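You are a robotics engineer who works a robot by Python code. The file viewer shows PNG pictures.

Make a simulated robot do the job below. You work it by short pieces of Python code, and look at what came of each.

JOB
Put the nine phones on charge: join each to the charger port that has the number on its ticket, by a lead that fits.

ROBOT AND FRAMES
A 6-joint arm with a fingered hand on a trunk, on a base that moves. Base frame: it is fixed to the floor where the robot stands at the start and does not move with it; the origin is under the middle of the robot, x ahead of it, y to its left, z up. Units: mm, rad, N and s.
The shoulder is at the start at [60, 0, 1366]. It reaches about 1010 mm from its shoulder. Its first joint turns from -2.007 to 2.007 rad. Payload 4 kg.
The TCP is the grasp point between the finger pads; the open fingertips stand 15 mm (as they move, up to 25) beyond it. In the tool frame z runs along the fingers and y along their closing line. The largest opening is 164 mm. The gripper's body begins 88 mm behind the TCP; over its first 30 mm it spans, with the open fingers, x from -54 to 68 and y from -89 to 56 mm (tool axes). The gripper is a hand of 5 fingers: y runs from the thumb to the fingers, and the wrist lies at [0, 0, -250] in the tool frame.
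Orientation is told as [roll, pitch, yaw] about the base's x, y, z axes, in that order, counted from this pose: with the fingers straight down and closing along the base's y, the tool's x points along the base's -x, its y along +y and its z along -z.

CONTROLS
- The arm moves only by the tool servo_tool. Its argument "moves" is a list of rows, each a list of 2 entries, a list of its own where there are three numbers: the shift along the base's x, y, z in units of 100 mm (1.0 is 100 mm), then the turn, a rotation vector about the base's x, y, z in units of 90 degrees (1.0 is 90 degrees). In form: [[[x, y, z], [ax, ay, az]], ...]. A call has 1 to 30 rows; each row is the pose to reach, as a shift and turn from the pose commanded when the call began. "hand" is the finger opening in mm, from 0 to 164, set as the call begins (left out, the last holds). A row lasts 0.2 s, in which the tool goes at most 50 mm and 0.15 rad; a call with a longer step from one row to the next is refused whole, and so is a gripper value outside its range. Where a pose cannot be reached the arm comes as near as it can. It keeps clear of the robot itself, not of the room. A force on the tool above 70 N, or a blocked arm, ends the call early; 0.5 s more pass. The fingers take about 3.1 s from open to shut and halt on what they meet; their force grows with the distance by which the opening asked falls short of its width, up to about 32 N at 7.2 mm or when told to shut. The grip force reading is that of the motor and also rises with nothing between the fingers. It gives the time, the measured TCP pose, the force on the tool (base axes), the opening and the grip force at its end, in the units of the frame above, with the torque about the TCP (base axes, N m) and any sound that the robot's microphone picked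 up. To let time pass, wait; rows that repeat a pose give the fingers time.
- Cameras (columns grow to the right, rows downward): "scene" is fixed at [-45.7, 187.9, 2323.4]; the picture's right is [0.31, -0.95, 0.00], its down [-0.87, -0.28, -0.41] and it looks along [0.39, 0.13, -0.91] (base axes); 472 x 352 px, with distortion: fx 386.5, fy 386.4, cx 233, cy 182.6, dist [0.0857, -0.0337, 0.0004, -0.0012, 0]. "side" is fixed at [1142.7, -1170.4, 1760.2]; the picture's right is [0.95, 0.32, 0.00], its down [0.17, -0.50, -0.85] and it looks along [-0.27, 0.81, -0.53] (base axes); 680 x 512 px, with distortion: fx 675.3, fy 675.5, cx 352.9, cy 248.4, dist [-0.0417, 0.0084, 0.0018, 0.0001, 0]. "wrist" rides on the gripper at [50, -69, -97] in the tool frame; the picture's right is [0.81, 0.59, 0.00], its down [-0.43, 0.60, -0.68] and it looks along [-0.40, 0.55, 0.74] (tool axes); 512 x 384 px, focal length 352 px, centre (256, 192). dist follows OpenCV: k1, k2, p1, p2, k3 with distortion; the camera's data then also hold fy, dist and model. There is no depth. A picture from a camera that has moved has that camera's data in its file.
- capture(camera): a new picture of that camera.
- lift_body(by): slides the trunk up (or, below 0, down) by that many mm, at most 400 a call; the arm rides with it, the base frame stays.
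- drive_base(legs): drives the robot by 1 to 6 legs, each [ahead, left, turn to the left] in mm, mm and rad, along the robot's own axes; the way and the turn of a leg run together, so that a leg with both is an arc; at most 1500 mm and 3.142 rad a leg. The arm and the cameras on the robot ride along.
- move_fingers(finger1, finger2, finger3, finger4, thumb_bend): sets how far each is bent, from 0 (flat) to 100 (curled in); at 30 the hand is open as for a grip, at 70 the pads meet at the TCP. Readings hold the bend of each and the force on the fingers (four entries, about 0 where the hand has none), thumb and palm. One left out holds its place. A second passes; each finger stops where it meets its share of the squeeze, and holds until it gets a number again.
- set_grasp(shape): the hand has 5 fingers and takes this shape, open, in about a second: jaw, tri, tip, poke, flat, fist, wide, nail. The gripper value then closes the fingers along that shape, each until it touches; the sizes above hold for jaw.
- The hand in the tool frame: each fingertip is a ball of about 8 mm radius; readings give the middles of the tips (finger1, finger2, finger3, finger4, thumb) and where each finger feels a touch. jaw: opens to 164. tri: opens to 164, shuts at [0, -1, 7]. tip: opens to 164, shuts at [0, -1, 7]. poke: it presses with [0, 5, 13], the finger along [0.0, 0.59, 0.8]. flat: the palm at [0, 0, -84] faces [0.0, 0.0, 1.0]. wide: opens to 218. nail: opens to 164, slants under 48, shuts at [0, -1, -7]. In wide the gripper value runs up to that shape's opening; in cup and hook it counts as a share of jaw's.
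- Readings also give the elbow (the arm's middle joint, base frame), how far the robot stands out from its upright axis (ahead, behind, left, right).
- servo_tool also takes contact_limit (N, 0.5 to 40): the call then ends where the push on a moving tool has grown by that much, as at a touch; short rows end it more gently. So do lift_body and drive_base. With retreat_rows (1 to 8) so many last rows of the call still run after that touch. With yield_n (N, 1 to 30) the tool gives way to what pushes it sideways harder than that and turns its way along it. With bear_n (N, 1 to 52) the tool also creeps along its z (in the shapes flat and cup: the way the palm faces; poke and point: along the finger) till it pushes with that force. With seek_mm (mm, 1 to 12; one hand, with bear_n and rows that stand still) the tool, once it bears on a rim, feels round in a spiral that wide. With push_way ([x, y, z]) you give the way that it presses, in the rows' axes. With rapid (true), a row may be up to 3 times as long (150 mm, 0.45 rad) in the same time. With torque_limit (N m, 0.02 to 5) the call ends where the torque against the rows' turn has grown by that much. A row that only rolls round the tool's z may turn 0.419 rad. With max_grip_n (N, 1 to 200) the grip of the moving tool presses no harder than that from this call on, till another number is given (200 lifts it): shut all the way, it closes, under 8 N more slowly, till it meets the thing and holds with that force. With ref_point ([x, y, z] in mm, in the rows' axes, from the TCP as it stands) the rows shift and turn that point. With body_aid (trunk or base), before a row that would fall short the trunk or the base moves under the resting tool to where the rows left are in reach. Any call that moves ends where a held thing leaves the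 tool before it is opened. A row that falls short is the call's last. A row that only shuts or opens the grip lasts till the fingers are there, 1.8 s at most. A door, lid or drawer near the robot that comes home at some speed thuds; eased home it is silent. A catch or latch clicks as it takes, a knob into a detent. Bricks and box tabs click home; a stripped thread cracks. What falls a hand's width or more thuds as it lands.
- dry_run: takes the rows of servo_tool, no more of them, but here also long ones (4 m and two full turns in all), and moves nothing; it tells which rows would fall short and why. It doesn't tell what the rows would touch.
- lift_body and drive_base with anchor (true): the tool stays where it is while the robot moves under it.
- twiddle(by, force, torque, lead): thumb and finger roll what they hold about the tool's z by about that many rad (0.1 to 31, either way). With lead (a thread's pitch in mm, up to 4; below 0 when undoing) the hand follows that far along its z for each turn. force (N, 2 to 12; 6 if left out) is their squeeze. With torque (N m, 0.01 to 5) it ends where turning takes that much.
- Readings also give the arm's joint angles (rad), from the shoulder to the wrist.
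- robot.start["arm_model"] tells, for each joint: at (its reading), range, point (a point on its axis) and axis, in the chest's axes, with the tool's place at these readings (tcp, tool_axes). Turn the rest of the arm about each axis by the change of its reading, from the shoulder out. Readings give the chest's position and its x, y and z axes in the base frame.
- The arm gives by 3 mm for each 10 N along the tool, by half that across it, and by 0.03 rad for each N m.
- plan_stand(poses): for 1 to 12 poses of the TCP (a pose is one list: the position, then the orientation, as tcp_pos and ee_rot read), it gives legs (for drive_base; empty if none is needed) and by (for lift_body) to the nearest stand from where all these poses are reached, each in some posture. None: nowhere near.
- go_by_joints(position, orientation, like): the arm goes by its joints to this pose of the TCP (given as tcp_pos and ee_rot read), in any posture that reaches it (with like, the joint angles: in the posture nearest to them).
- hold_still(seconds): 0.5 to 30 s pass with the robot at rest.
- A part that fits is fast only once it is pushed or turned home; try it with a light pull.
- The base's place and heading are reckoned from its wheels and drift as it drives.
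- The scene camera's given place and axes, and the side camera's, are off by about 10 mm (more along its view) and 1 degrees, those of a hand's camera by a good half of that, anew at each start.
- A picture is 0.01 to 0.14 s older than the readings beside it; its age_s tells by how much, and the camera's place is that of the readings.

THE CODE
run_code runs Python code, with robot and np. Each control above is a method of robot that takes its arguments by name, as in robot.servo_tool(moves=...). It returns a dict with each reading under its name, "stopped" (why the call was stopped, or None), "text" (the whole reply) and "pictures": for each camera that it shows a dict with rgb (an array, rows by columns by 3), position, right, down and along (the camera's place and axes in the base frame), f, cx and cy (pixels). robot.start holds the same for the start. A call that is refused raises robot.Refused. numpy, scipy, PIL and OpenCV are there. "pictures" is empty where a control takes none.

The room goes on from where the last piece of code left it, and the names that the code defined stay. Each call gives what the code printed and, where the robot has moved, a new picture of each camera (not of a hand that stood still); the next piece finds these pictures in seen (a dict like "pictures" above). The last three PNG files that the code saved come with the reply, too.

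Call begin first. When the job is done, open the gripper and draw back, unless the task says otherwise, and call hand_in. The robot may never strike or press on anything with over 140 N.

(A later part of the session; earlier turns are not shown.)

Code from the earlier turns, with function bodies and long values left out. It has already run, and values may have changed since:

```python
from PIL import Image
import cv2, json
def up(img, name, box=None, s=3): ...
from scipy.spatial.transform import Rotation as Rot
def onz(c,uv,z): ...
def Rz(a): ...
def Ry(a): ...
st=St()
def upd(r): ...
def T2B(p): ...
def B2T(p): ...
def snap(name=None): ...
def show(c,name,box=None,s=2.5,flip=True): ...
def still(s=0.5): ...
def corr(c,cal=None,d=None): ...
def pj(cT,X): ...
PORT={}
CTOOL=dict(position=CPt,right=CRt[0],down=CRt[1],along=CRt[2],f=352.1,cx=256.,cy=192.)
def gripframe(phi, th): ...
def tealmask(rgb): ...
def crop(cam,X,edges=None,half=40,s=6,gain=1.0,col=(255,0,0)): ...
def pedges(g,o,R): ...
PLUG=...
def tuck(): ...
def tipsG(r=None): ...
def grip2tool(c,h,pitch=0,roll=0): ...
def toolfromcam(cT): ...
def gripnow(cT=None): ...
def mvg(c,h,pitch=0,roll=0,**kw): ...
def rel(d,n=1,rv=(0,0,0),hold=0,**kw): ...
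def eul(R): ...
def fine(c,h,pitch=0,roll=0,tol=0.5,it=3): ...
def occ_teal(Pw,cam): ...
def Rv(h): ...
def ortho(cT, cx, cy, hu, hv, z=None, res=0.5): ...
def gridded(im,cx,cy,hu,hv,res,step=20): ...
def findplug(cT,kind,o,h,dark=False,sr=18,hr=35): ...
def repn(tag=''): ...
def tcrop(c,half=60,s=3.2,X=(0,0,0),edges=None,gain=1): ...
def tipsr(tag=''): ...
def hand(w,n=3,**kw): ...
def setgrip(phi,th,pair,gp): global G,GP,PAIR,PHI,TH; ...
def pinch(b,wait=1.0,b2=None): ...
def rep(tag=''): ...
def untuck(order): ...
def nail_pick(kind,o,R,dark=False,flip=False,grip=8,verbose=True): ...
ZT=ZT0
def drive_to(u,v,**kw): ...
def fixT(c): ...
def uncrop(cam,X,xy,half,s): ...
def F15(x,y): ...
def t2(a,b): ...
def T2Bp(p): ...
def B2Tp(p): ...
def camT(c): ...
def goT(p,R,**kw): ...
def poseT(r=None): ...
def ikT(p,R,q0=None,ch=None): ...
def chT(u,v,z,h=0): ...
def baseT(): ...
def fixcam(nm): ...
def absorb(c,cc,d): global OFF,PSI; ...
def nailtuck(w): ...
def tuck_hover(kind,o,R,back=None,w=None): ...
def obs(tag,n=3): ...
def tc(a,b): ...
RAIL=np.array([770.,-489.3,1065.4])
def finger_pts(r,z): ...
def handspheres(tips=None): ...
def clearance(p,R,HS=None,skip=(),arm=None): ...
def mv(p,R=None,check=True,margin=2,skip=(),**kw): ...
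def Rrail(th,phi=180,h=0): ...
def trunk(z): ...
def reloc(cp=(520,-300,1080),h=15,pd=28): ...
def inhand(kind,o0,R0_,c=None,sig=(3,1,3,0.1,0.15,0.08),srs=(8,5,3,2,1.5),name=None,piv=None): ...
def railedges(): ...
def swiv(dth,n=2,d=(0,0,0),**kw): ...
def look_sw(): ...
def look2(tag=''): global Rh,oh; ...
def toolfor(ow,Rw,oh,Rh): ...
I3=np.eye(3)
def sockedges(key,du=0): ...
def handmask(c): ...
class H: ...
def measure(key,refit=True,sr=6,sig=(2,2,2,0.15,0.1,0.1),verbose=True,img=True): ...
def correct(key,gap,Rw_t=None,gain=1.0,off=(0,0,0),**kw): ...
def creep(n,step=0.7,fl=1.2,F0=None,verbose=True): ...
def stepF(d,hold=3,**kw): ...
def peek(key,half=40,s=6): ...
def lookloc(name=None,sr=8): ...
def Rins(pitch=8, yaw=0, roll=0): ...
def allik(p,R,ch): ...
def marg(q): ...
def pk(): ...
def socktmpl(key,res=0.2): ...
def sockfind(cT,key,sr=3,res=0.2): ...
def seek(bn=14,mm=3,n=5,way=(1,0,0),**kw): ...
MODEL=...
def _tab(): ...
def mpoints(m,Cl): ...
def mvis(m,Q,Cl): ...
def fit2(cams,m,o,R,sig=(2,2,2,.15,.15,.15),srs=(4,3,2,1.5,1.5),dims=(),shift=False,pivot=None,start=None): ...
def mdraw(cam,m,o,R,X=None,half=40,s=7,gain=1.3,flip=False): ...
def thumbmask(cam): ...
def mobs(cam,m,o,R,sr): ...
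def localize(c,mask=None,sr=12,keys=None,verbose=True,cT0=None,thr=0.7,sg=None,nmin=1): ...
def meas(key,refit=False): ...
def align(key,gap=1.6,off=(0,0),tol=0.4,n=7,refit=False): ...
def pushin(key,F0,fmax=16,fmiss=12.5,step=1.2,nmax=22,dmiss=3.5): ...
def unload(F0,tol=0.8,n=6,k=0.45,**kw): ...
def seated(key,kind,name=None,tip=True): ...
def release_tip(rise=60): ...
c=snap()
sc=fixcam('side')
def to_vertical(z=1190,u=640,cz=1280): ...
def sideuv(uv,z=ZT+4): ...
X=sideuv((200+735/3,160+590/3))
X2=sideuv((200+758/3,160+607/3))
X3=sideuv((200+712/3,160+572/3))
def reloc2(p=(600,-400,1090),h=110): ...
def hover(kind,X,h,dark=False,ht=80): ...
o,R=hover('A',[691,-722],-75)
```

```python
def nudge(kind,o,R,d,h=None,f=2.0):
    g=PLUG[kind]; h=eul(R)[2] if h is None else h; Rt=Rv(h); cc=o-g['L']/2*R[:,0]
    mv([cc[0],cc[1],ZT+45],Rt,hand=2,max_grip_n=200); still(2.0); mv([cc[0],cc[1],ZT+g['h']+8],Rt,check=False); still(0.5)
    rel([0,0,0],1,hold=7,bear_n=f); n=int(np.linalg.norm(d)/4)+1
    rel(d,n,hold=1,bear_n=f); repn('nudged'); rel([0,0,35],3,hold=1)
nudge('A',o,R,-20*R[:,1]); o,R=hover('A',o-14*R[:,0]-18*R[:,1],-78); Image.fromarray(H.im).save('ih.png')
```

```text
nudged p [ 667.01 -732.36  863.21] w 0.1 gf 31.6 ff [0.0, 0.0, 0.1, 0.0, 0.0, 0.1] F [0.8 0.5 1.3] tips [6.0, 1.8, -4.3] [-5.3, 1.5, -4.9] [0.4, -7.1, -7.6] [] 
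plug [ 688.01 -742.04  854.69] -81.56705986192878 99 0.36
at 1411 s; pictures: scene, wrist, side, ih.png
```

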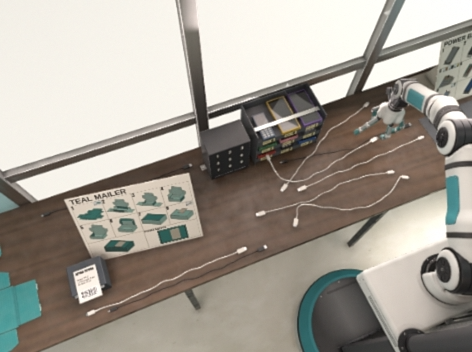

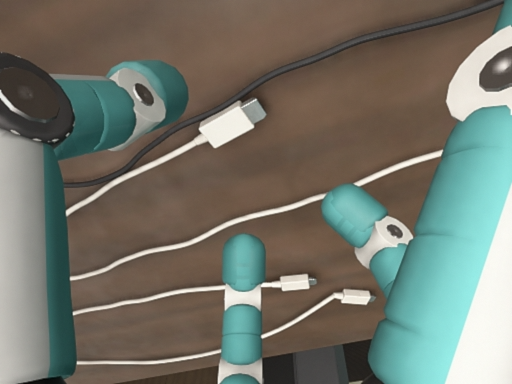

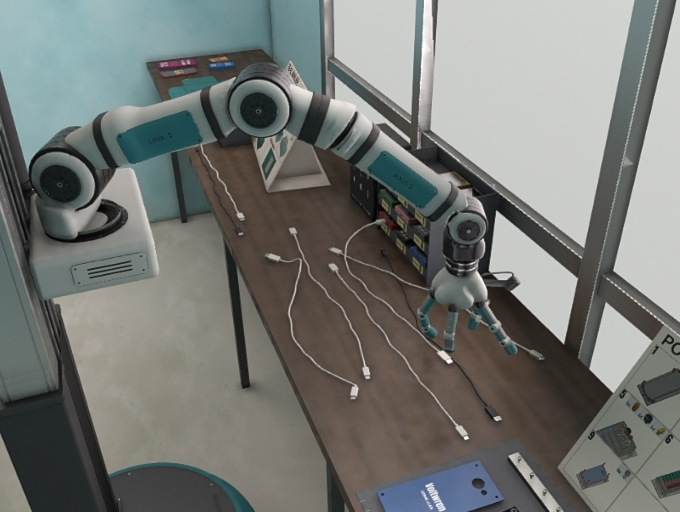

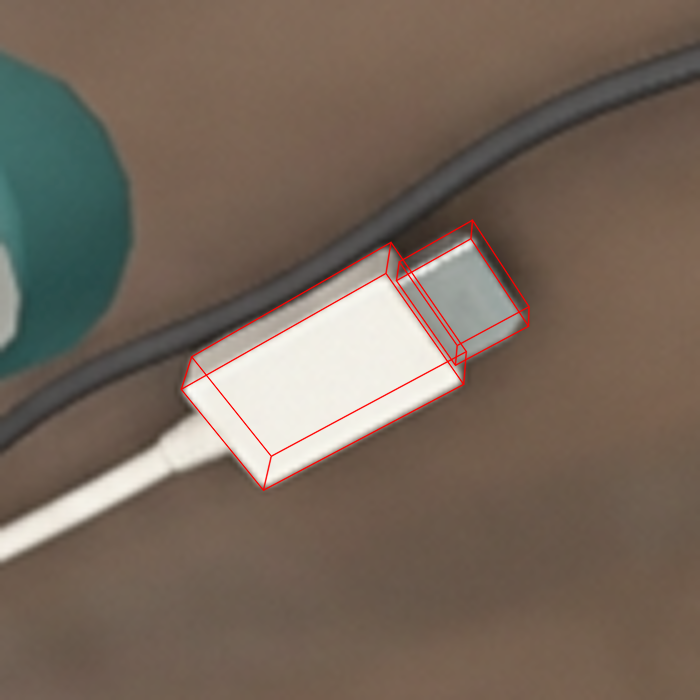

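```python
def nudge(kind,o,R,d,dh=90,f=2.0):
    g=PLUG[kind]; Rt=Rv(eul(R)[2]+dh); cc=o-g['L']/2*R[:,0]; p=np.array([cc[0],cc[1],ZT+45])-Rt@np.array([0,-1.2,0])
    mv(p+[0,0,15],Rt,hand=7,max_grip_n=200); still(2.0); print(st.r['bend']); mv([p[0],p[1],ZT+g['h']+10],Rt,check=False); still(0.5)
    pt,_=toolfromcam(corr(snap())); rel([p[0]-pt[0],p[1]-pt[1],-4],2,hold=1)
    rel([0,0,0],1,hold=7,bear_n=f); repn('down'); n=int(np.linalg.norm(d)/4)+1
    rel(d,n,hold=1,bear_n=f); repn('nudged'); rel([0,0,35],3,hold=1)
nudge('A',o,R,-26*R[:,1]); o,R=hover('A',o-14*R[:,0]-22*R[:,1],-78); Image.fromarray(H.im).save('ih.png')
```

```text
[0.0, 74.0, 73.0, 0.0, 62.0]
down p [ 685.93 -731.13  858.81] w 7.4 gf 0.0 ff [0.1, 0.0, 0.1, 0.0, 0.0, 0.1] F [ 0.   -0.08  0.  ] tips [7.0, 9.4, -7.5] [-7.0, 9.4, -7.3] [-0.7, -10.9, -8.6] [] 
nudged p [ 658.29 -733.19  856.01] w 7.2 gf 0.0 ff [0.0, 0.1, 0.1, 0.0, 0.0, 0.1] F [ 0.36 -0.82  0.7 ] tips [7.0, 8.9, -7.8] [-6.8, 9.6, -6.8] [-0.7, -10.9, -8.6] [] 
plug [ 686.28 -741.91  854.96] -83.80671244670627 88 0.82
at 1429 s; pictures: scene, wrist, side, ih.png
```

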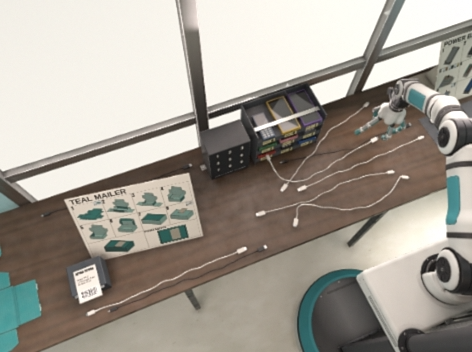

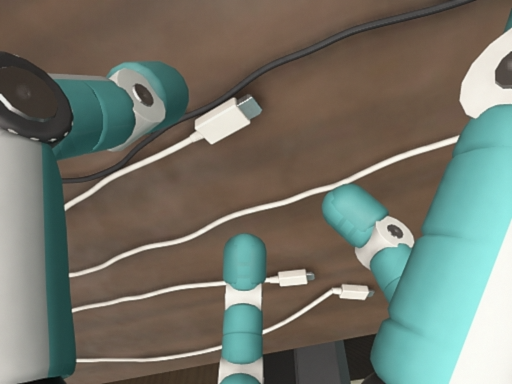

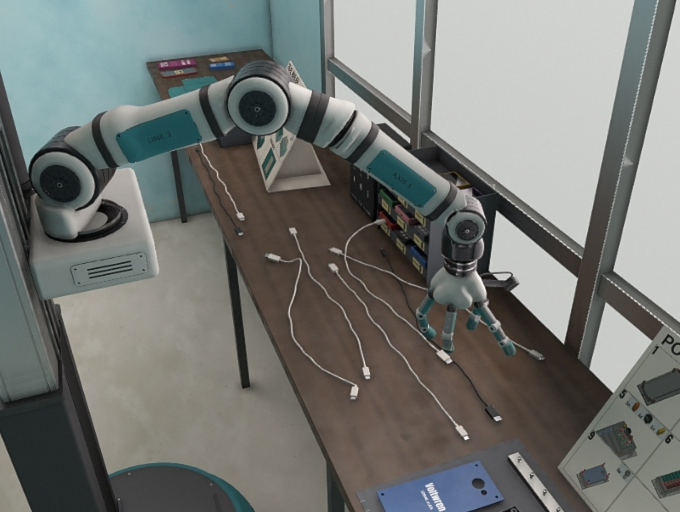

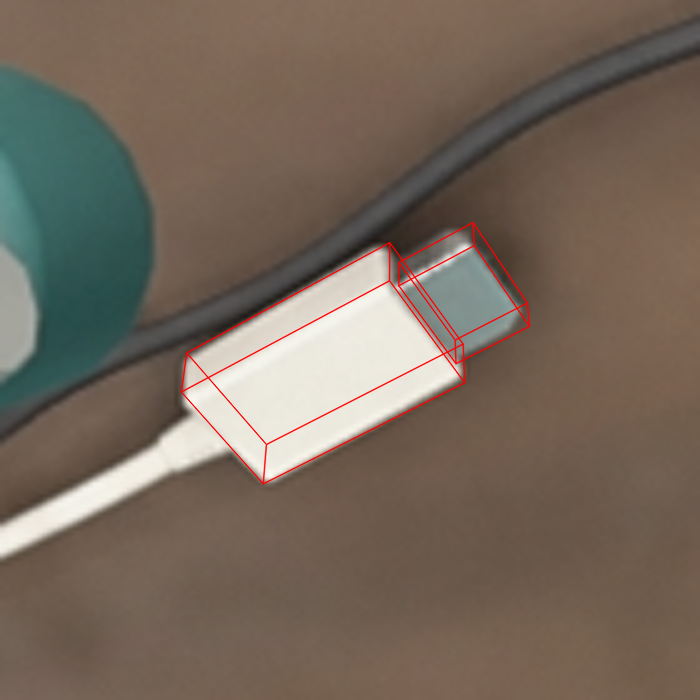

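```python
def nudge(kind,o,R,d,dh=90,f=2.0):
    g=PLUG[kind]; Rt=Rv(eul(R)[2]+dh); cc=o-g['L']/2*R[:,0]; p=np.array([cc[0],cc[1],ZT+45])-Rt@np.array([0,-1.2,0])
    mv(p+[0,0,15],Rt,hand=7,max_grip_n=200); still(2.0); mv([p[0],p[1],ZT+g['h']+8],Rt,check=False); still(0.5)
    pt,_=toolfromcam(corr(snap())); rel([p[0]-pt[0],p[1]-pt[1],-6],2,hold=3)
    for i in range(9):
        if B2T(st.r['mean force'])[2]>f: break
        rel([0,0,-1],1,hold=3)
    repn('down'); n=int(np.linalg.norm(d)/4)+1
    rel(d,n,hold=3); repn('nudged'); rel([0,0,35],3,hold=1)
nudge('A',o,R,-26*R[:,1]); o,R=hover('A',o-14*R[:,0]-20*R[:,1],-80); Image.fromarray(H.im).save('ih.png')
```

```text
down p [ 688.37 -729.13  857.61] w 8.2 gf 0.0 ff [0.0, 3.2, 0.0, 0.1, 1.2, 0.0] F [-0.64 -0.19  4.2 ] tips [7.6, 8.9, -8.0] [-6.9, 9.8, -7.9] [0.4, -11.9, -8.1] [[5.2, 8.8, -1.8], [-0.6, -12.0, -0.3]] 
nudged p [ 660.23 -731.94  852.61] w 7.0 gf 0.2 ff [0.1, 0.0, 0.0, 0.0, 0.1, 0.0] F [0.12 0.34 0.02] tips [6.8, 10.1, -7.0] [-7.2, 8.9, -6.9] [-0.4, -11.6, -7.2] [] 
plug [ 687.33 -740.22  854.87] -83.61155303272452 97 0.29
at 1449 s; pictures: scene, wrist, side, ih.png
```

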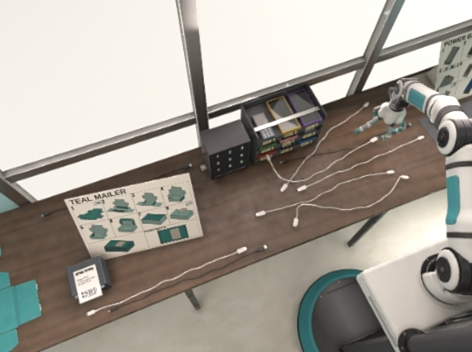

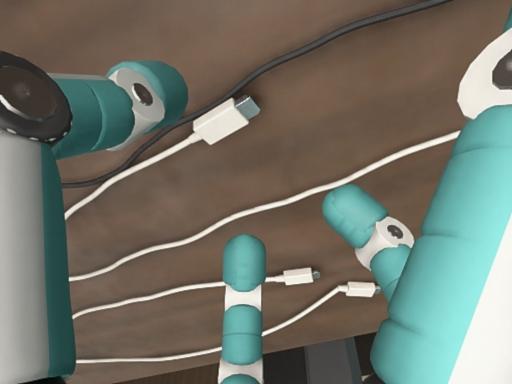

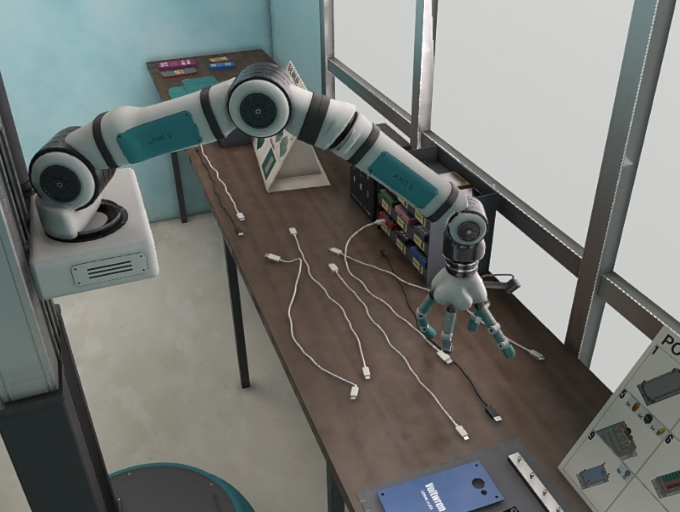

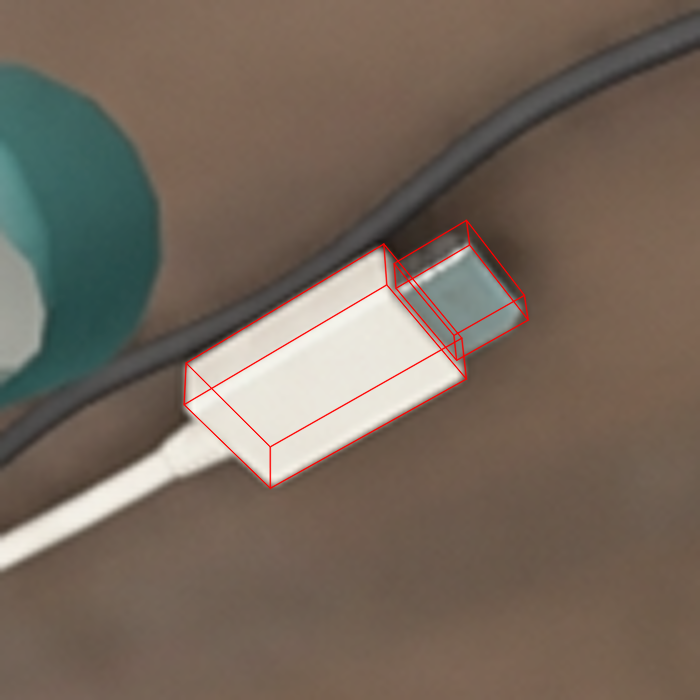

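```python
def sweep(X,d,h):
    Rt=Rv(h); p=np.array([X[0],X[1],ZT+45])
    mv(p+[0,0,15],Rt,hand=7,max_grip_n=200); still(2.0); mv([p[0],p[1],ZT+12],Rt,check=False); still(0.5)
    rel([0,0,-9],2,hold=3)
    for i in range(8):
        if B2T(st.r['mean force'])[2]>0.7: break
        rel([0,0,-1],1,hold=3)
    repn('down'); n=int(np.linalg.norm(d)/5)+1
    rel(np.array(d)+[0,0,0.7],n,hold=2,contact_limit=6); repn('swept'); rel([0,0,35],3,hold=1)
sweep(o+R[:,0]*30-R[:,1]*4,R[:,1]*[1,1,0]*55,-80); o,R=hover('A',o-14*R[:,0],-80); Image.fromarray(H.im).save('ih.png')
```

```text
down p [ 686.02 -770.9   851.61] w 6.5 gf 0.0 ff [0.0, 0.1, 0.1, 0.1, 0.0, 0.0] F [0.58 0.35 1.52] tips [6.6, 9.1, -8.1] [-6.7, 9.2, -6.6] [0.1, -11.1, -7.2] [] 
swept p [ 739.97 -765.42  852.61] w 6.9 gf 0.0 ff [0.1, 0.0, 0.0, 0.0, 0.1, 0.0] F [-0.35 -0.61  1.58] tips [6.6, 9.1, -8.1] [-6.7, 9.2, -6.6] [0.5, -11.0, -8.4] [] 
plug [ 688.8  -740.16  854.9 ] -82.21290070042075 100 0.31
at 1463 s; pictures: scene, wrist, side, ih.png
```

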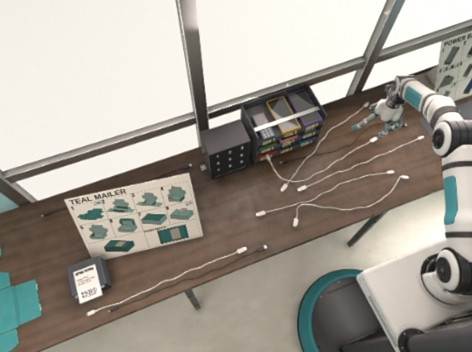

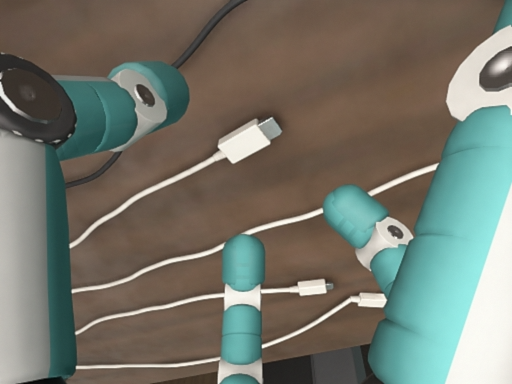

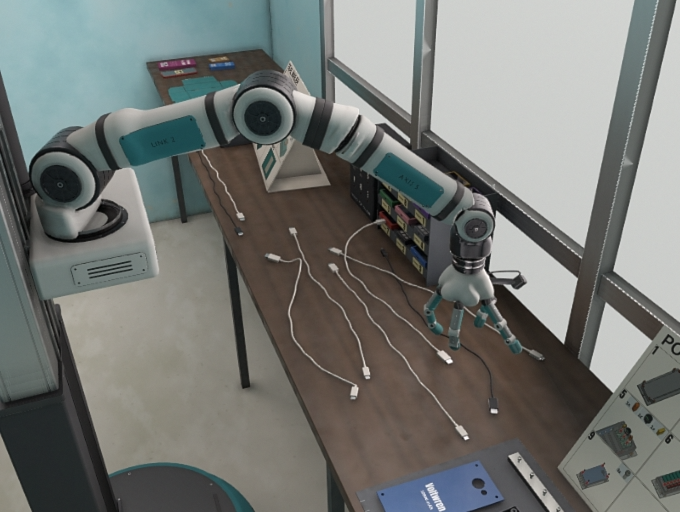

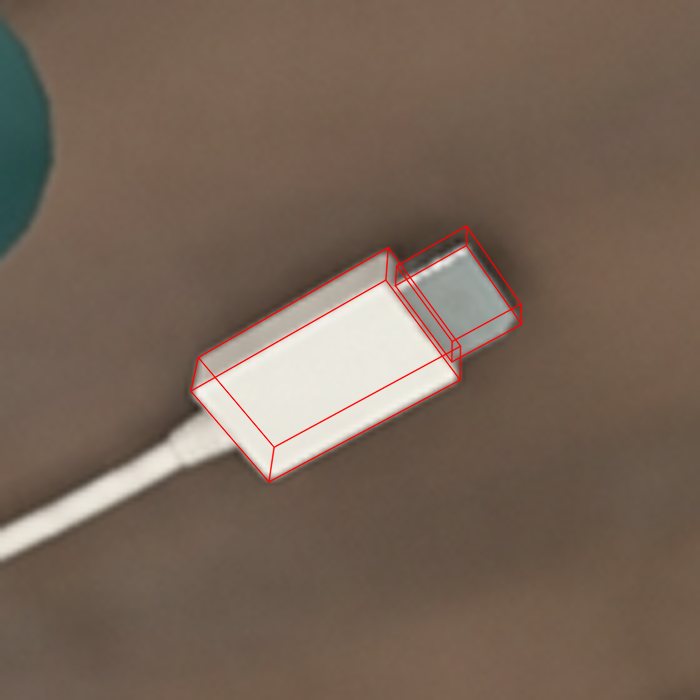

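```python
def prep(c): c['_t1']=thumbmask(c); c['_f']=c['rgb'].astype(np.float32); return c
oa,Ra,m,info=fit2([prep(H.cT)],MODEL['A']|dict(r=1.1,h=8,r1=3.4,r2=2.1),o+[0,0,0.4],Rz(np.radians(eul(R)[2])),sig=(2,2,.05,.005,.005,.1),dims=('L','w','h','l','mw','mh','r1','r2'),srs=(3,2,1.5,1.5)); print({k:round(float(v),2) for k,v in m.items()},info['n'],info['rms'])
im0=mdraw(H.cT,m,oa,Ra,half=50,s=6); MODEL['A']={k:round(float(v),2) for k,v in m.items()}
ok=nail_pick('A',o-1.0*R[:,0],R); print(ok)
PIN=np.array([0,-1.6,-7.0])
def railhead():
    ch=B2Tp(st.r['chest position']); return np.degrees(np.arctan2(RAIL[1]+1.2-ch[1],RAIL[0]-ch[0]))
def railcheck(cT):
    # sideways offset of the wall's far top edge in the picture
    us=np.arange(792,850,4.); dv=np.arange(-7,7.01,0.2); P=np.stack(np.broadcast_arrays(us[:,None],RAIL[1]-2+dv[None,:],RAIL[2]),-1); uv=pj(cT,P).astype(np.float32)
    pr=cv2.remap(cT['rgb'].astype(np.float32),uv[...,0],uv[...,1],cv2.INTER_CUBIC); red=pr[...,0]-0.6*pr[...,2]; gr=red[:,:-4]-red[:,4:]
    ok=cv2.remap(handmask(cT),uv[...,0],uv[...,1],cv2.INTER_NEAREST).max(1)==0
    k=np.median(gr[ok],axis=0).argmax(); return dv[2+k],int(ok.sum())
rel([0,0,130],6); mv([680,-600,1080],Rv(-40)); hR=railhead(); print(hR); mv([720,-489,1110],Rv(hR))
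P0=RAIL+[12,0,4]; mv(P0+[0,0,14]-Rv(hR)@np.array([0,-1.2,-3.5]),Rv(hR),skip=('wallR',)); still(0.7); repn()
c=snap(); cT=corr(c); print(railcheck(cT)); ct=prep(CTOOL|{'rgb':c['rgb']})
oh,Rh,_,info=fit2([ct],MODEL['A'],[15,-1.4,-3],gripframe(0,0),sig=(3,.3,2,.1,.1,.05),srs=(6,4,3,2,1.5)); print(oh,eul(gripframe(0,0).T@Rh),info['n'],info['rms'],info['score'])
Image.fromarray(np.hstack([im0,mdraw(ct,MODEL['A'],oh,Rh,half=60,s=5,flip=True),cv2.resize(crop(cT,P0+[0,0,5],railedges(),80,5,1.5),(600,600))[::-1,::-1]])).save('ih.png')
```

```text
{'L': 28.08, 'w': 16.35, 'h': 7.26, 'r': 1.1, 'l': 8.32, 'mw': 8.77, 'mh': 4.28, 'mr': 0.6, 'rl': 9.0, 'r1': 3.17, 'r2': 1.97} 91 0.33
picked p [ 686.69 -724.88  875.91] w 13.7 gf 7.9 ff [0.0, 4.6, 3.7, 0.1, 8.2, 0.1] F [-0.12 -0.05 -0.32] tips [7.8, 12.2, -6.8] [-8.3, 13.6, -8.1] [0.2, -14.5, -7.7] [[7.8, 7.5, -3.7], [-8.7, 7.3, -6.1], [-0.7, -9.2, -6.2]] 
True
-0.4567794614334138
 p [ 779.24 -490.01 1081.31] w 13.9 gf 8.3 ff [0.0, 4.4, 4.6, 0.1, 9.1, 0.0] F [ 0.22 -0.12 -0.15] tips [9.5, 12.2, -6.8] [-9.5, 12.0, -7.0] [0.2, -14.5, -7.7] [[9.3, 6.3, -5.7], [-8.8, 6.2, -6.3], [0.7, -10.0, -7.3]] 
(np.float64(-0.19999999999999396), 15)
[15.78 -0.98 -3.75] [ 4.14  2.83 -1.42] 57 0.75 23.0
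at 1483 s; pictures: scene, wrist, side, ih.png
```

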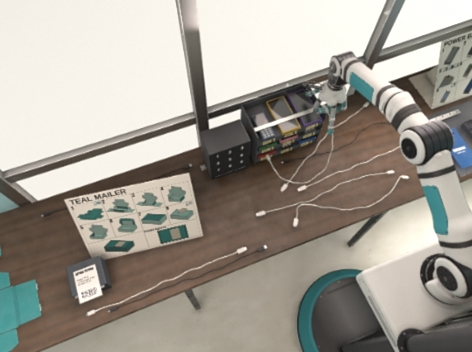

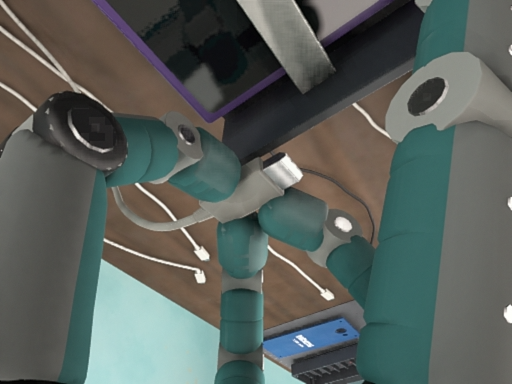

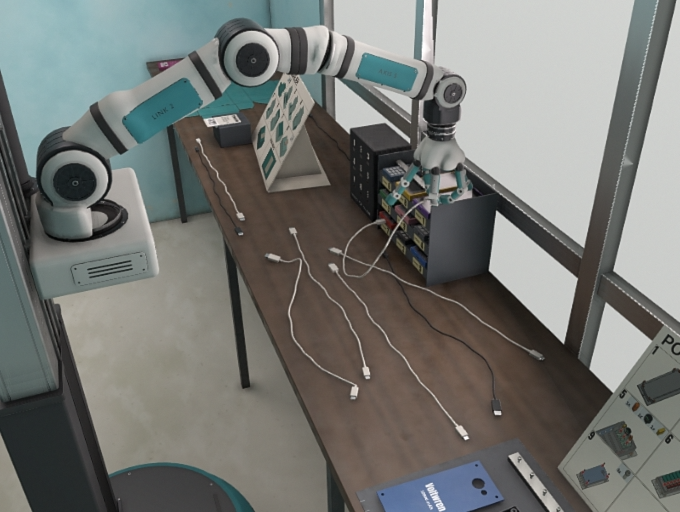

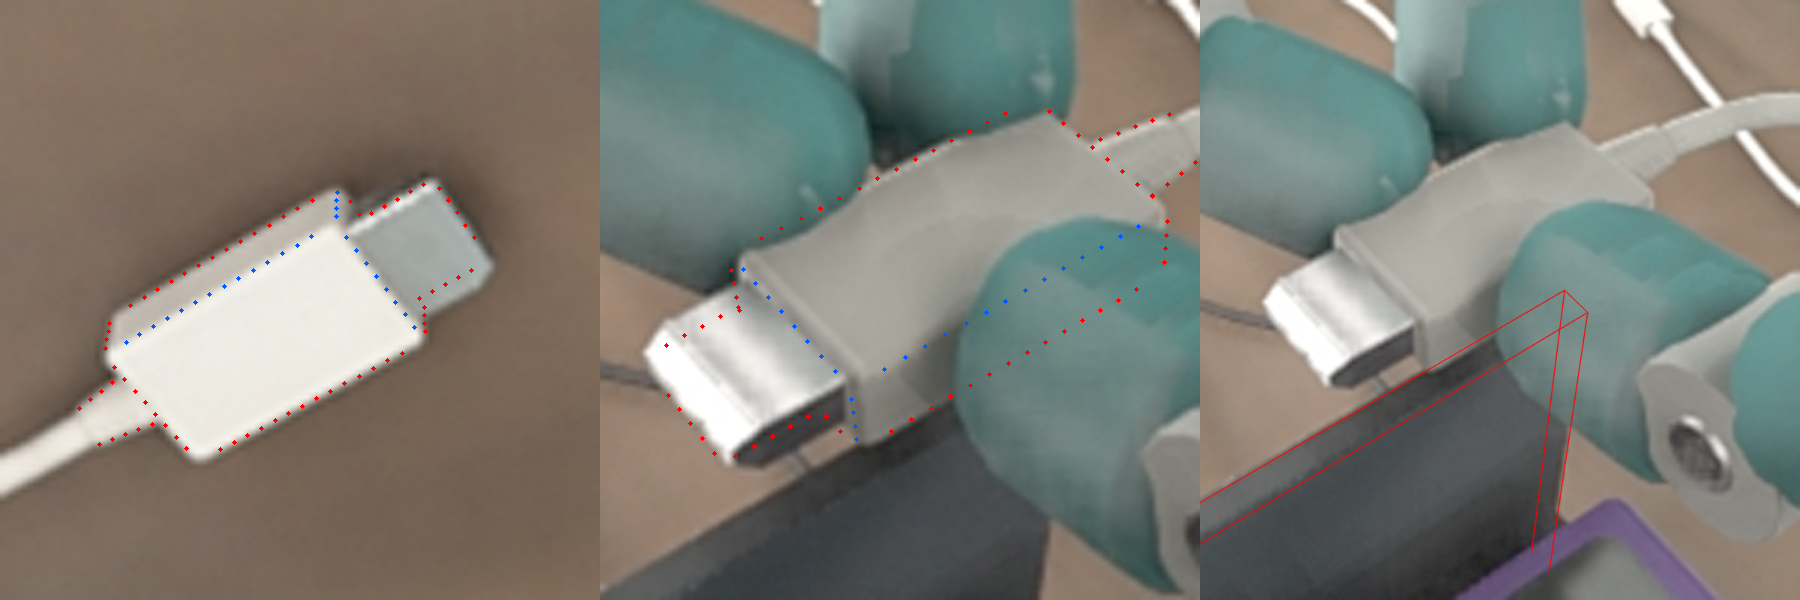

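```python
MODEL['A']|=dict(L=28.05,w=16.2,h=7.5,r=1.0,l=9.0,mw=11.8,mh=4.4,mr=0.8,r1=3.3,r2=2.05)
def Fz(): return B2T(st.r['mean force'])
def swiv(dth,n=2,d=(0,0,0),**kw):
    p,R=poseT(); rp=T2B(R@PIN); ax=Rz(np.radians(hR))@np.array([0,-np.radians(dth),0])
    return rel(d,n,rv=ax,hold=3,ref_point=[float(x) for x in rp],**kw)
def ihfit(kind,o0,R0_,c=None,sig=(2,.5,1.5,.25,.15,.15),starts=None,srs=(5,3,2,1.5,1.5)):
    c=c or snap(); ct=prep(CTOOL|{'rgb':c['rgb']}); m=MODEL[kind]
    starts=starts or [np.zeros(6)]
    o,R,_,info=max((fit2([ct],m,o0,R0_,sig=sig,srs=srs,start=s_) for s_ in starts),key=lambda r:r[3]['score'])
    H.im=mdraw(ct,m,o,R,half=60,s=4,flip=True,gain=1.2 if kind!='B' and not H.dark else 2.0); return o,R,info
def angs(R):
    d=R[:,0]; th=np.degrees(np.arctan2(d[2],d[0])); yaw=np.degrees(np.arcsin(-d[1])); roll=np.degrees(np.arcsin(R[1,2]/max(np.cos(np.radians(yaw)),1e-6)))
    return f'th {th:.0f} yaw {yaw:.0f} roll {roll:.0f}'
def seat(kind):
    c=snap(); cT=corr(c); dv,n=railcheck(cT); pt,Rt=toolfromcam(cT); dv=dv if n>5 else 0
    rel([P0[0]-pt[0],RAIL[1]+dv-1.4-pt[1],RAIL[2]+2.5-pt[2]],3,hold=3)
    for i in range(8):
        if Fz()[2]>0.8: break
        rel([0,0,-1],1,hold=3)
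    rel([0,0,0],1,hold=4,max_grip_n=4)
    for i in range(7):
        rel([0,0,-1],1,hold=3); tz=np.mean([t[2] for t in st.r['touch'] if t])
        if Fz()[2]>5.5 or (tz<-7.5 and i>1): break
    repn('seated')
H.dark=False; H.kind='A'; seat('A'); ims=[]; th=0
oh,Rh,info=ihfit('A',[15,-1.4,-6],gripframe(0,0)); print(oh,angs(Rh),info['score']); ims.append(H.im)
rel([0,0,0.8],1,hold=2,max_grip_n=4)
def swstep(dth=8,Ft=2.5,**kw):
    global th,oh,Rh
    dz=np.clip((Fz()[2]-Ft)*0.3,-0.7,1.0); swiv(dth,d=(0,0,dz),**kw); th+=dth
    cen=oh-MODEL[H.kind]['L']/2*Rh[:,0]; Rg=Ry(np.radians(-0.8*dth))@Rh
    oh,Rh,info=ihfit(H.kind,cen+MODEL[H.kind]['L']/2*Rg[:,0],Rg,starts=[np.zeros(6),np.r_[0,0,0,-.25,0,0]]); ims.append(H.im); r=st.r
    print(th,'|',angs(Rh),'cen',(oh-MODEL[H.kind]['L']/2*Rh[:,0]).round(1),'sc',info['score'],'w',r['grip_width'],'ff',r['finger forces'][:5],'F',Fz().round(1),'b',r['bend'][0])
for i in range(4): swstep(8,max_grip_n=4 if i<2 else 6)
Image.fromarray(np.hstack(ims[-4:])).save('ih.png')
```

```text
seated p [ 780.89 -491.63 1064.41] w 16.0 gf 3.9 ff [0.0, 2.6, 3.4, 0.0, 6.7, 0.0] F [-0.27  0.83  4.87] tips [7.8, 13.2, -8.5] [-8.1, 12.2, -8.2] [0.3, -16.3, -8.5] [[8.3, 6.9, -8.3], [-8.1, 6.3, -7.2], [0.0, -10.1, -8.0]] 
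[14.92 -0.26 -5.4 ] th 0 yaw -1 roll 1 28.3
8 | th 7 yaw -0 roll -1 cen [ 0.7 -0.2 -5.2] sc 29.9 w 16.1 ff [0.0, 3.0, 3.7, 0.0, 5.6] F [-0.7  0.3  2.3] b 15.0
16 | th 12 yaw -0 roll 0 cen [ 0.8 -0.1 -5.6] sc 31.0 w 15.8 ff [0.0, 3.2, 3.7, 0.1, 5.7] F [ 0.  -0.4  3.2] b 15.0
24 | th 15 yaw -1 roll -2 cen [ 0.9 -0.2 -6.1] sc 32.2 w 15.0 ff [0.0, 4.4, 4.4, 0.0, 8.4] F [0.2 0.2 3.7] b 26.0
32 | th 22 yaw -2 roll -1 cen [ 1.2 -0.2 -7.1] sc 32.7 w 15.1 ff [0.0, 5.0, 4.5, 0.0, 9.0] F [-0.6  1.1  4.8] b 26.0
at 1496 s; pictures: scene, wrist, side, ih.png
```

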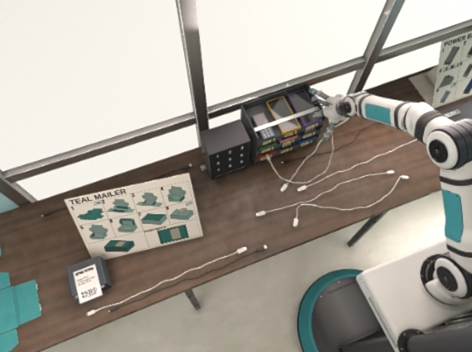

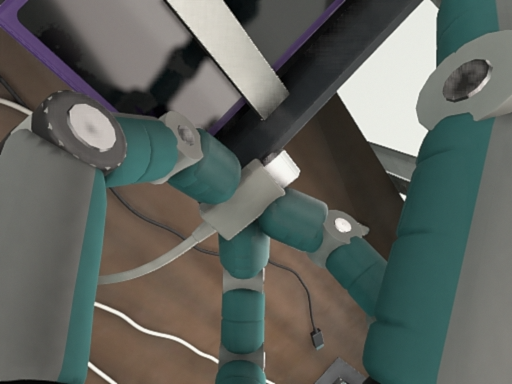

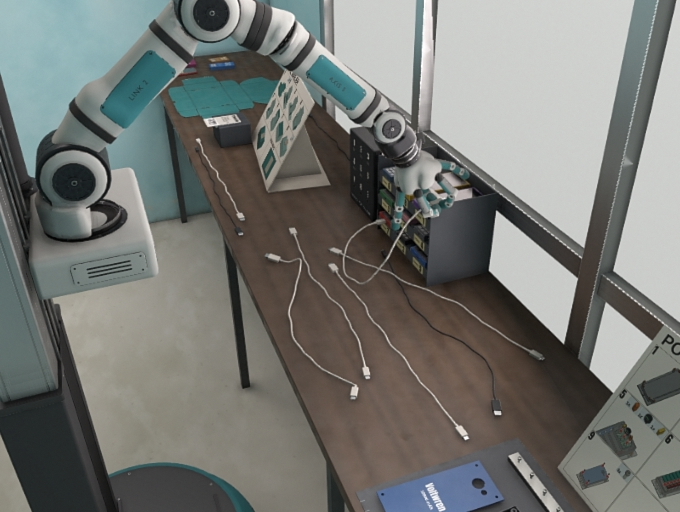

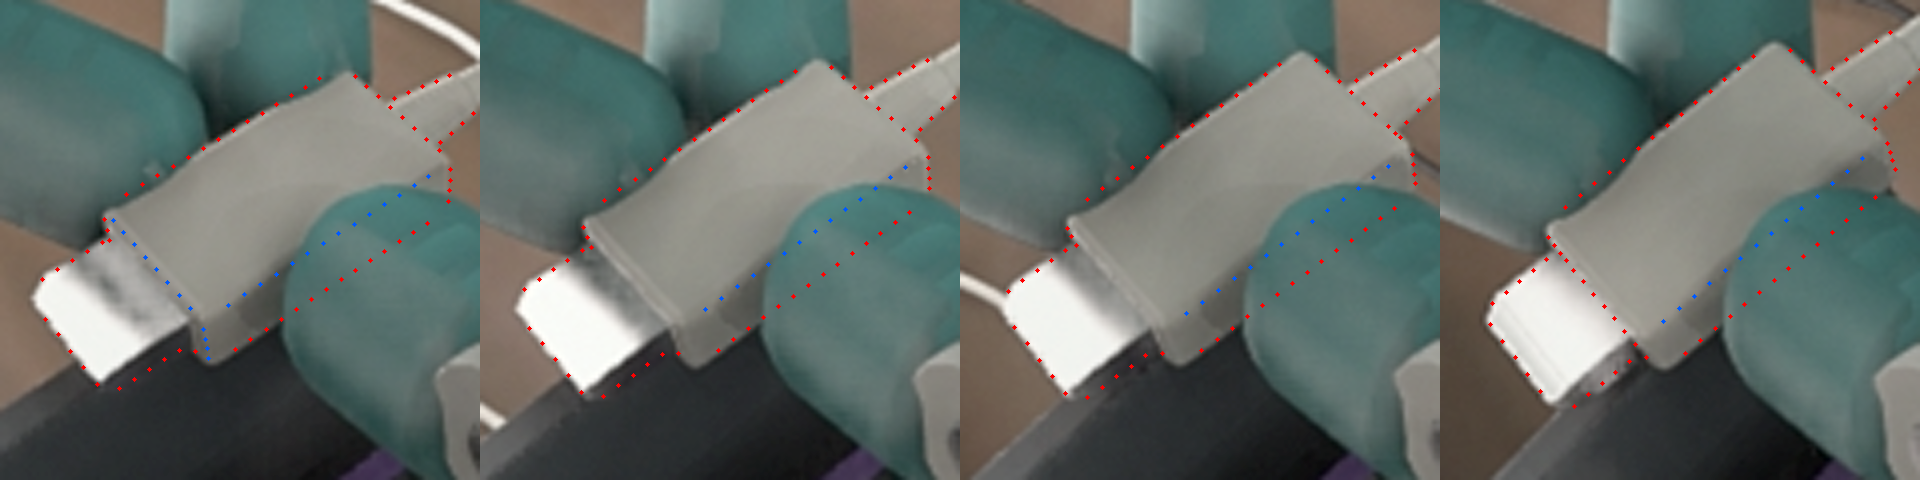

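```python
ims=[]; gN=4
rel([0,0,0],1,hold=3,max_grip_n=gN)
for i in range(4):
    ff=st.r['finger forces'][4]
    gN=gN+2 if ff<2.5 else (max(gN-1,3) if ff>6.5 else gN)
    swstep(8,Ft=2.5,max_grip_n=gN)
Image.fromarray(np.hstack(ims[-4:])).save('ih.png'); print(st.r['joint angles'],st.r['fingertips'])
```

```text
40 | th 24 yaw -1 roll -3 cen [ 1.7 -0.8 -7.4] sc 34.4 w 14.4 ff [0.0, 3.5, 2.7, 0.0, 5.3] F [-0.2  0.4  2.8] b 17.0
48 | th 35 yaw 3 roll -18 cen [ 2.5  0.3 -8.2] sc 40.6 w 13.8 ff [0.0, 3.7, 0.7, 0.1, 3.3] F [0.1 0.  0.5] b 17.0
56 | th 47 yaw 3 roll -15 cen [ 2.8  0.8 -8.8] sc 39.7 w 14.3 ff [0.0, 3.2, 0.4, 0.0, 2.8] F [-0.1  0.4  0.6] b 17.0
64 | th 51 yaw 4 roll -15 cen [ 3.7  0.4 -9.2] sc 41.3 w 14.2 ff [0.1, 3.1, 0.1, 0.0, 2.4] F [0.2 0.1 0.6] b 17.0
[0.014, 0.731, 0.0, 1.92, -0.016, -0.635, 1.576] [[100.8, -33.3, -2.4], [8.7, 12.7, -7.7], [-8.8, 11.6, -8.1], [-105.1, -33.8, -3.8], [-0.2, -13.5, -7.8]]
at 1502 s; pictures: scene, wrist, side, ih.png
```

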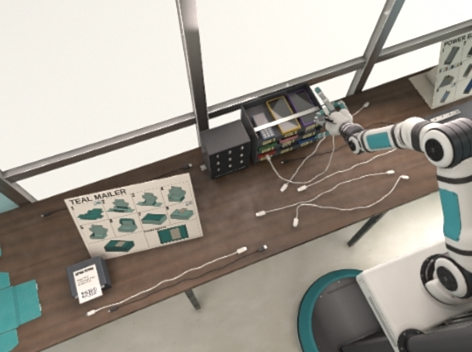

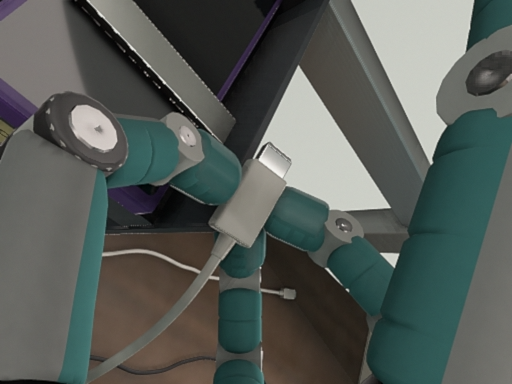

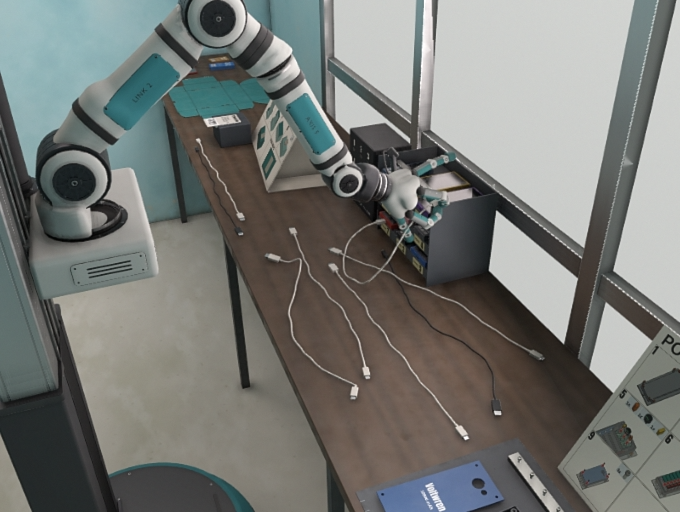

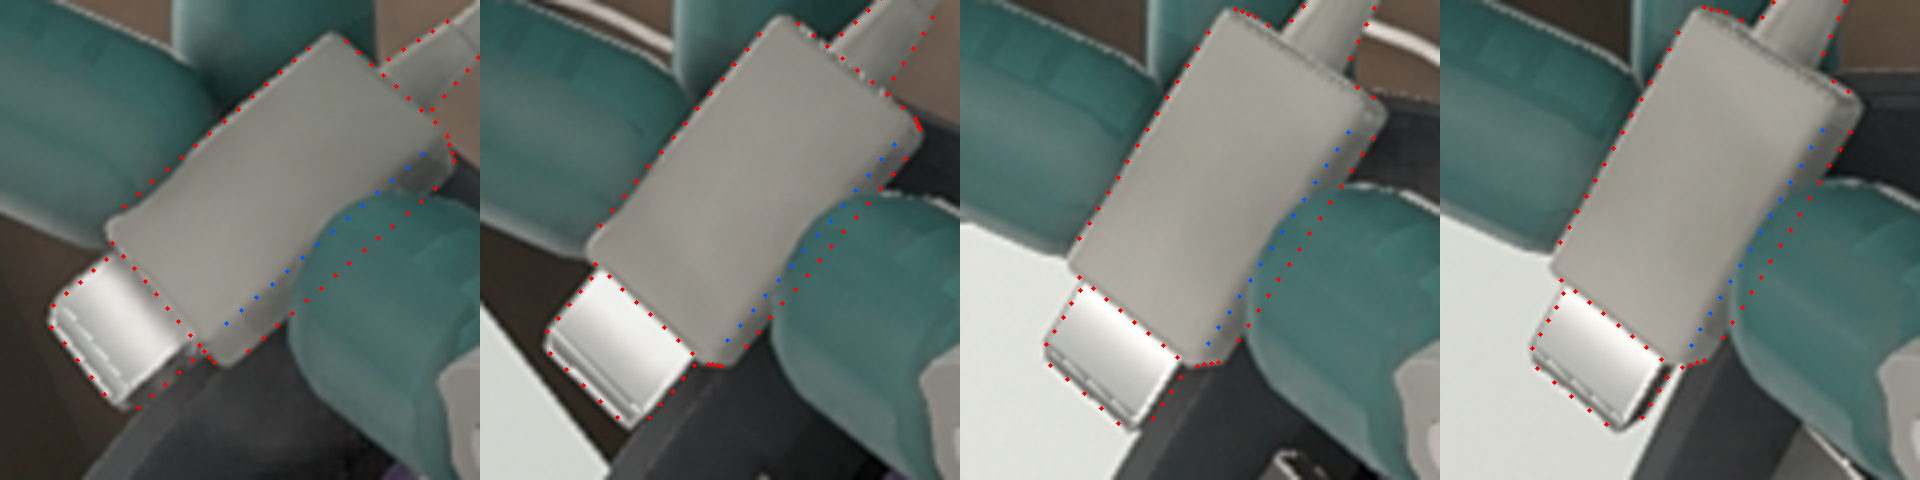

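```python
tips=np.array(st.r['fingertips']); t27=tips.copy(); t27[0]=[89,-29,5.5]; t27[3]=[-89,-29,5.5]; t0_=tips.copy(); t0_[0]=[113,-36,-10.5]; t0_[3]=[-113,-36,-10.5]
cen=oh-14*Rh[:,0]
for dth in (0,5,10,15,20):
    Rg=Rot.from_rotvec(Rh[:,1]*np.radians(dth)).as_matrix()@Rh; p,R=toolfor(PORT['p1']-[1,0,0],I3,cen+14*Rg[:,0],Rg)
    print(angs(Rg),[clearance(p,R,handspheres(t_)) for t_ in (t0_,tips,t27)],(p+R@t27[0]).round(0),(p+R@t27[3]).round(0))
    for b_ in ((15,-489),(15,-300),(15,-200),(-40,-100)): print('    ',b_,[(x[[0,4,5,6]].round(2).tolist(),round(marg(x),2)) for x in allik(p,R,chT(*b_,1280))]) if dth==10 else None
```

```text
th 51 yaw 4 roll -15 [(1.9, 'charger', 'finger2.2'), (1.9, 'charger', 'finger2.2'), (1.9, 'charger', 'finger2.2')] [ 821.  -26. 1077.] [709.  16. 945.]
th 56 yaw 2 roll -15 [(2.6, 'charger', 'finger2.2'), (2.6, 'charger', 'finger2.2'), (2.6, 'charger', 'finger2.2')] [ 815.  -26. 1082.] [715.  16. 942.]
th 60 yaw 1 roll -16 [(3.3, 'charger', 'finger2.2'), (3.3, 'charger', 'finger2.2'), (3.3, 'charger', 'finger2.2')] [ 809.  -26. 1087.] [721.  16. 939.]
     (15, -489) [([-0.74, 1.16, -0.57, 1.11], 0.84), ([-0.74, -1.99, 0.57, -2.03], 0.84)]
     (15, -300) [([-0.47, 0.51, -0.62, 1.62], 0.79), ([-0.47, -2.63, 0.62, -1.52], 0.23)]
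     (15, -200) [([-0.28, 0.21, -0.67, 1.79], 0.69)]
     (-40, -100) [([-0.07, -0.11, -0.59, 1.94], 0.82)]
th 65 yaw -0 roll -16 [(3.3, 'charger', 'finger2.2'), (3.3, 'charger', 'finger2.2'), (3.3, 'charger', 'finger2.2')] [ 803.  -26. 1092.] [728.  16. 936.]
th 70 yaw -2 roll -16 [(3.4, 'charger', 'finger2.2'), (3.4, 'charger', 'finger2.2'), (3.4, 'charger', 'finger2.2')] [ 796.  -26. 1096.] [735.  16. 934.]
at 1502 s; pictures: none, as the robot has not moved
```

```python
ims=[]; swstep(4,Ft=3.0,max_grip_n=5); swstep(2,Ft=3.0); 
if Fz()[2]<1.5: swstep(0.1,Ft=3.0)
rel([0,0,0],1,hold=3,max_grip_n=9); rel([-4,0,10],3,hold=2); rel([-45,0,5],3,hold=3); repn()
oh,Rh,info=ihfit('A',oh,Rh); print(oh,angs(Rh),info['score'],st.r['bend']); ims.append(H.im)
Image.fromarray(np.hstack(ims[-4:])).save('ih.png')
```

```text
68 | th 54 yaw 3 roll -15 cen [  4.   -0.1 -10. ] sc 45.4 w 13.7 ff [0.1, 3.4, 0.0, 0.0, 2.7] F [-0.7  0.2  0.4] b 17.0
70 | th 56 yaw 3 roll -16 cen [  4.4  -0.3 -10.2] sc 46.7 w 13.7 ff [0.0, 3.4, 0.0, 0.0, 2.9] F [-0.3  0.4  0.8] b 17.0
70.1 | th 58 yaw 3 roll -17 cen [  4.6  -0.2 -10.2] sc 45.0 w 13.7 ff [0.1, 3.7, 0.0, 0.0, 2.6] F [-0.2  0.6  0.8] b 17.0
 p [ 738.92 -490.93 1079.71] w 12.4 gf 6.6 ff [0.0, 5.3, 0.6, 0.0, 5.1, 0.0] F [-0.21  0.09  0.07] tips [7.9, 12.7, -6.9] [-6.4, 9.5, -8.8] [0.0, -13.8, -7.9] [[6.1, 7.9, -6.3], [-1.6, 9.7, -12.8], [1.6, -8.4, -7.0]] 
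[11.92 -0.46  1.72] th 55 yaw 5 roll -15 43.8 [27.0, 72.0, 74.0, 27.0, 61.0]
at 1509 s; pictures: scene, wrist, side, ih.png
```

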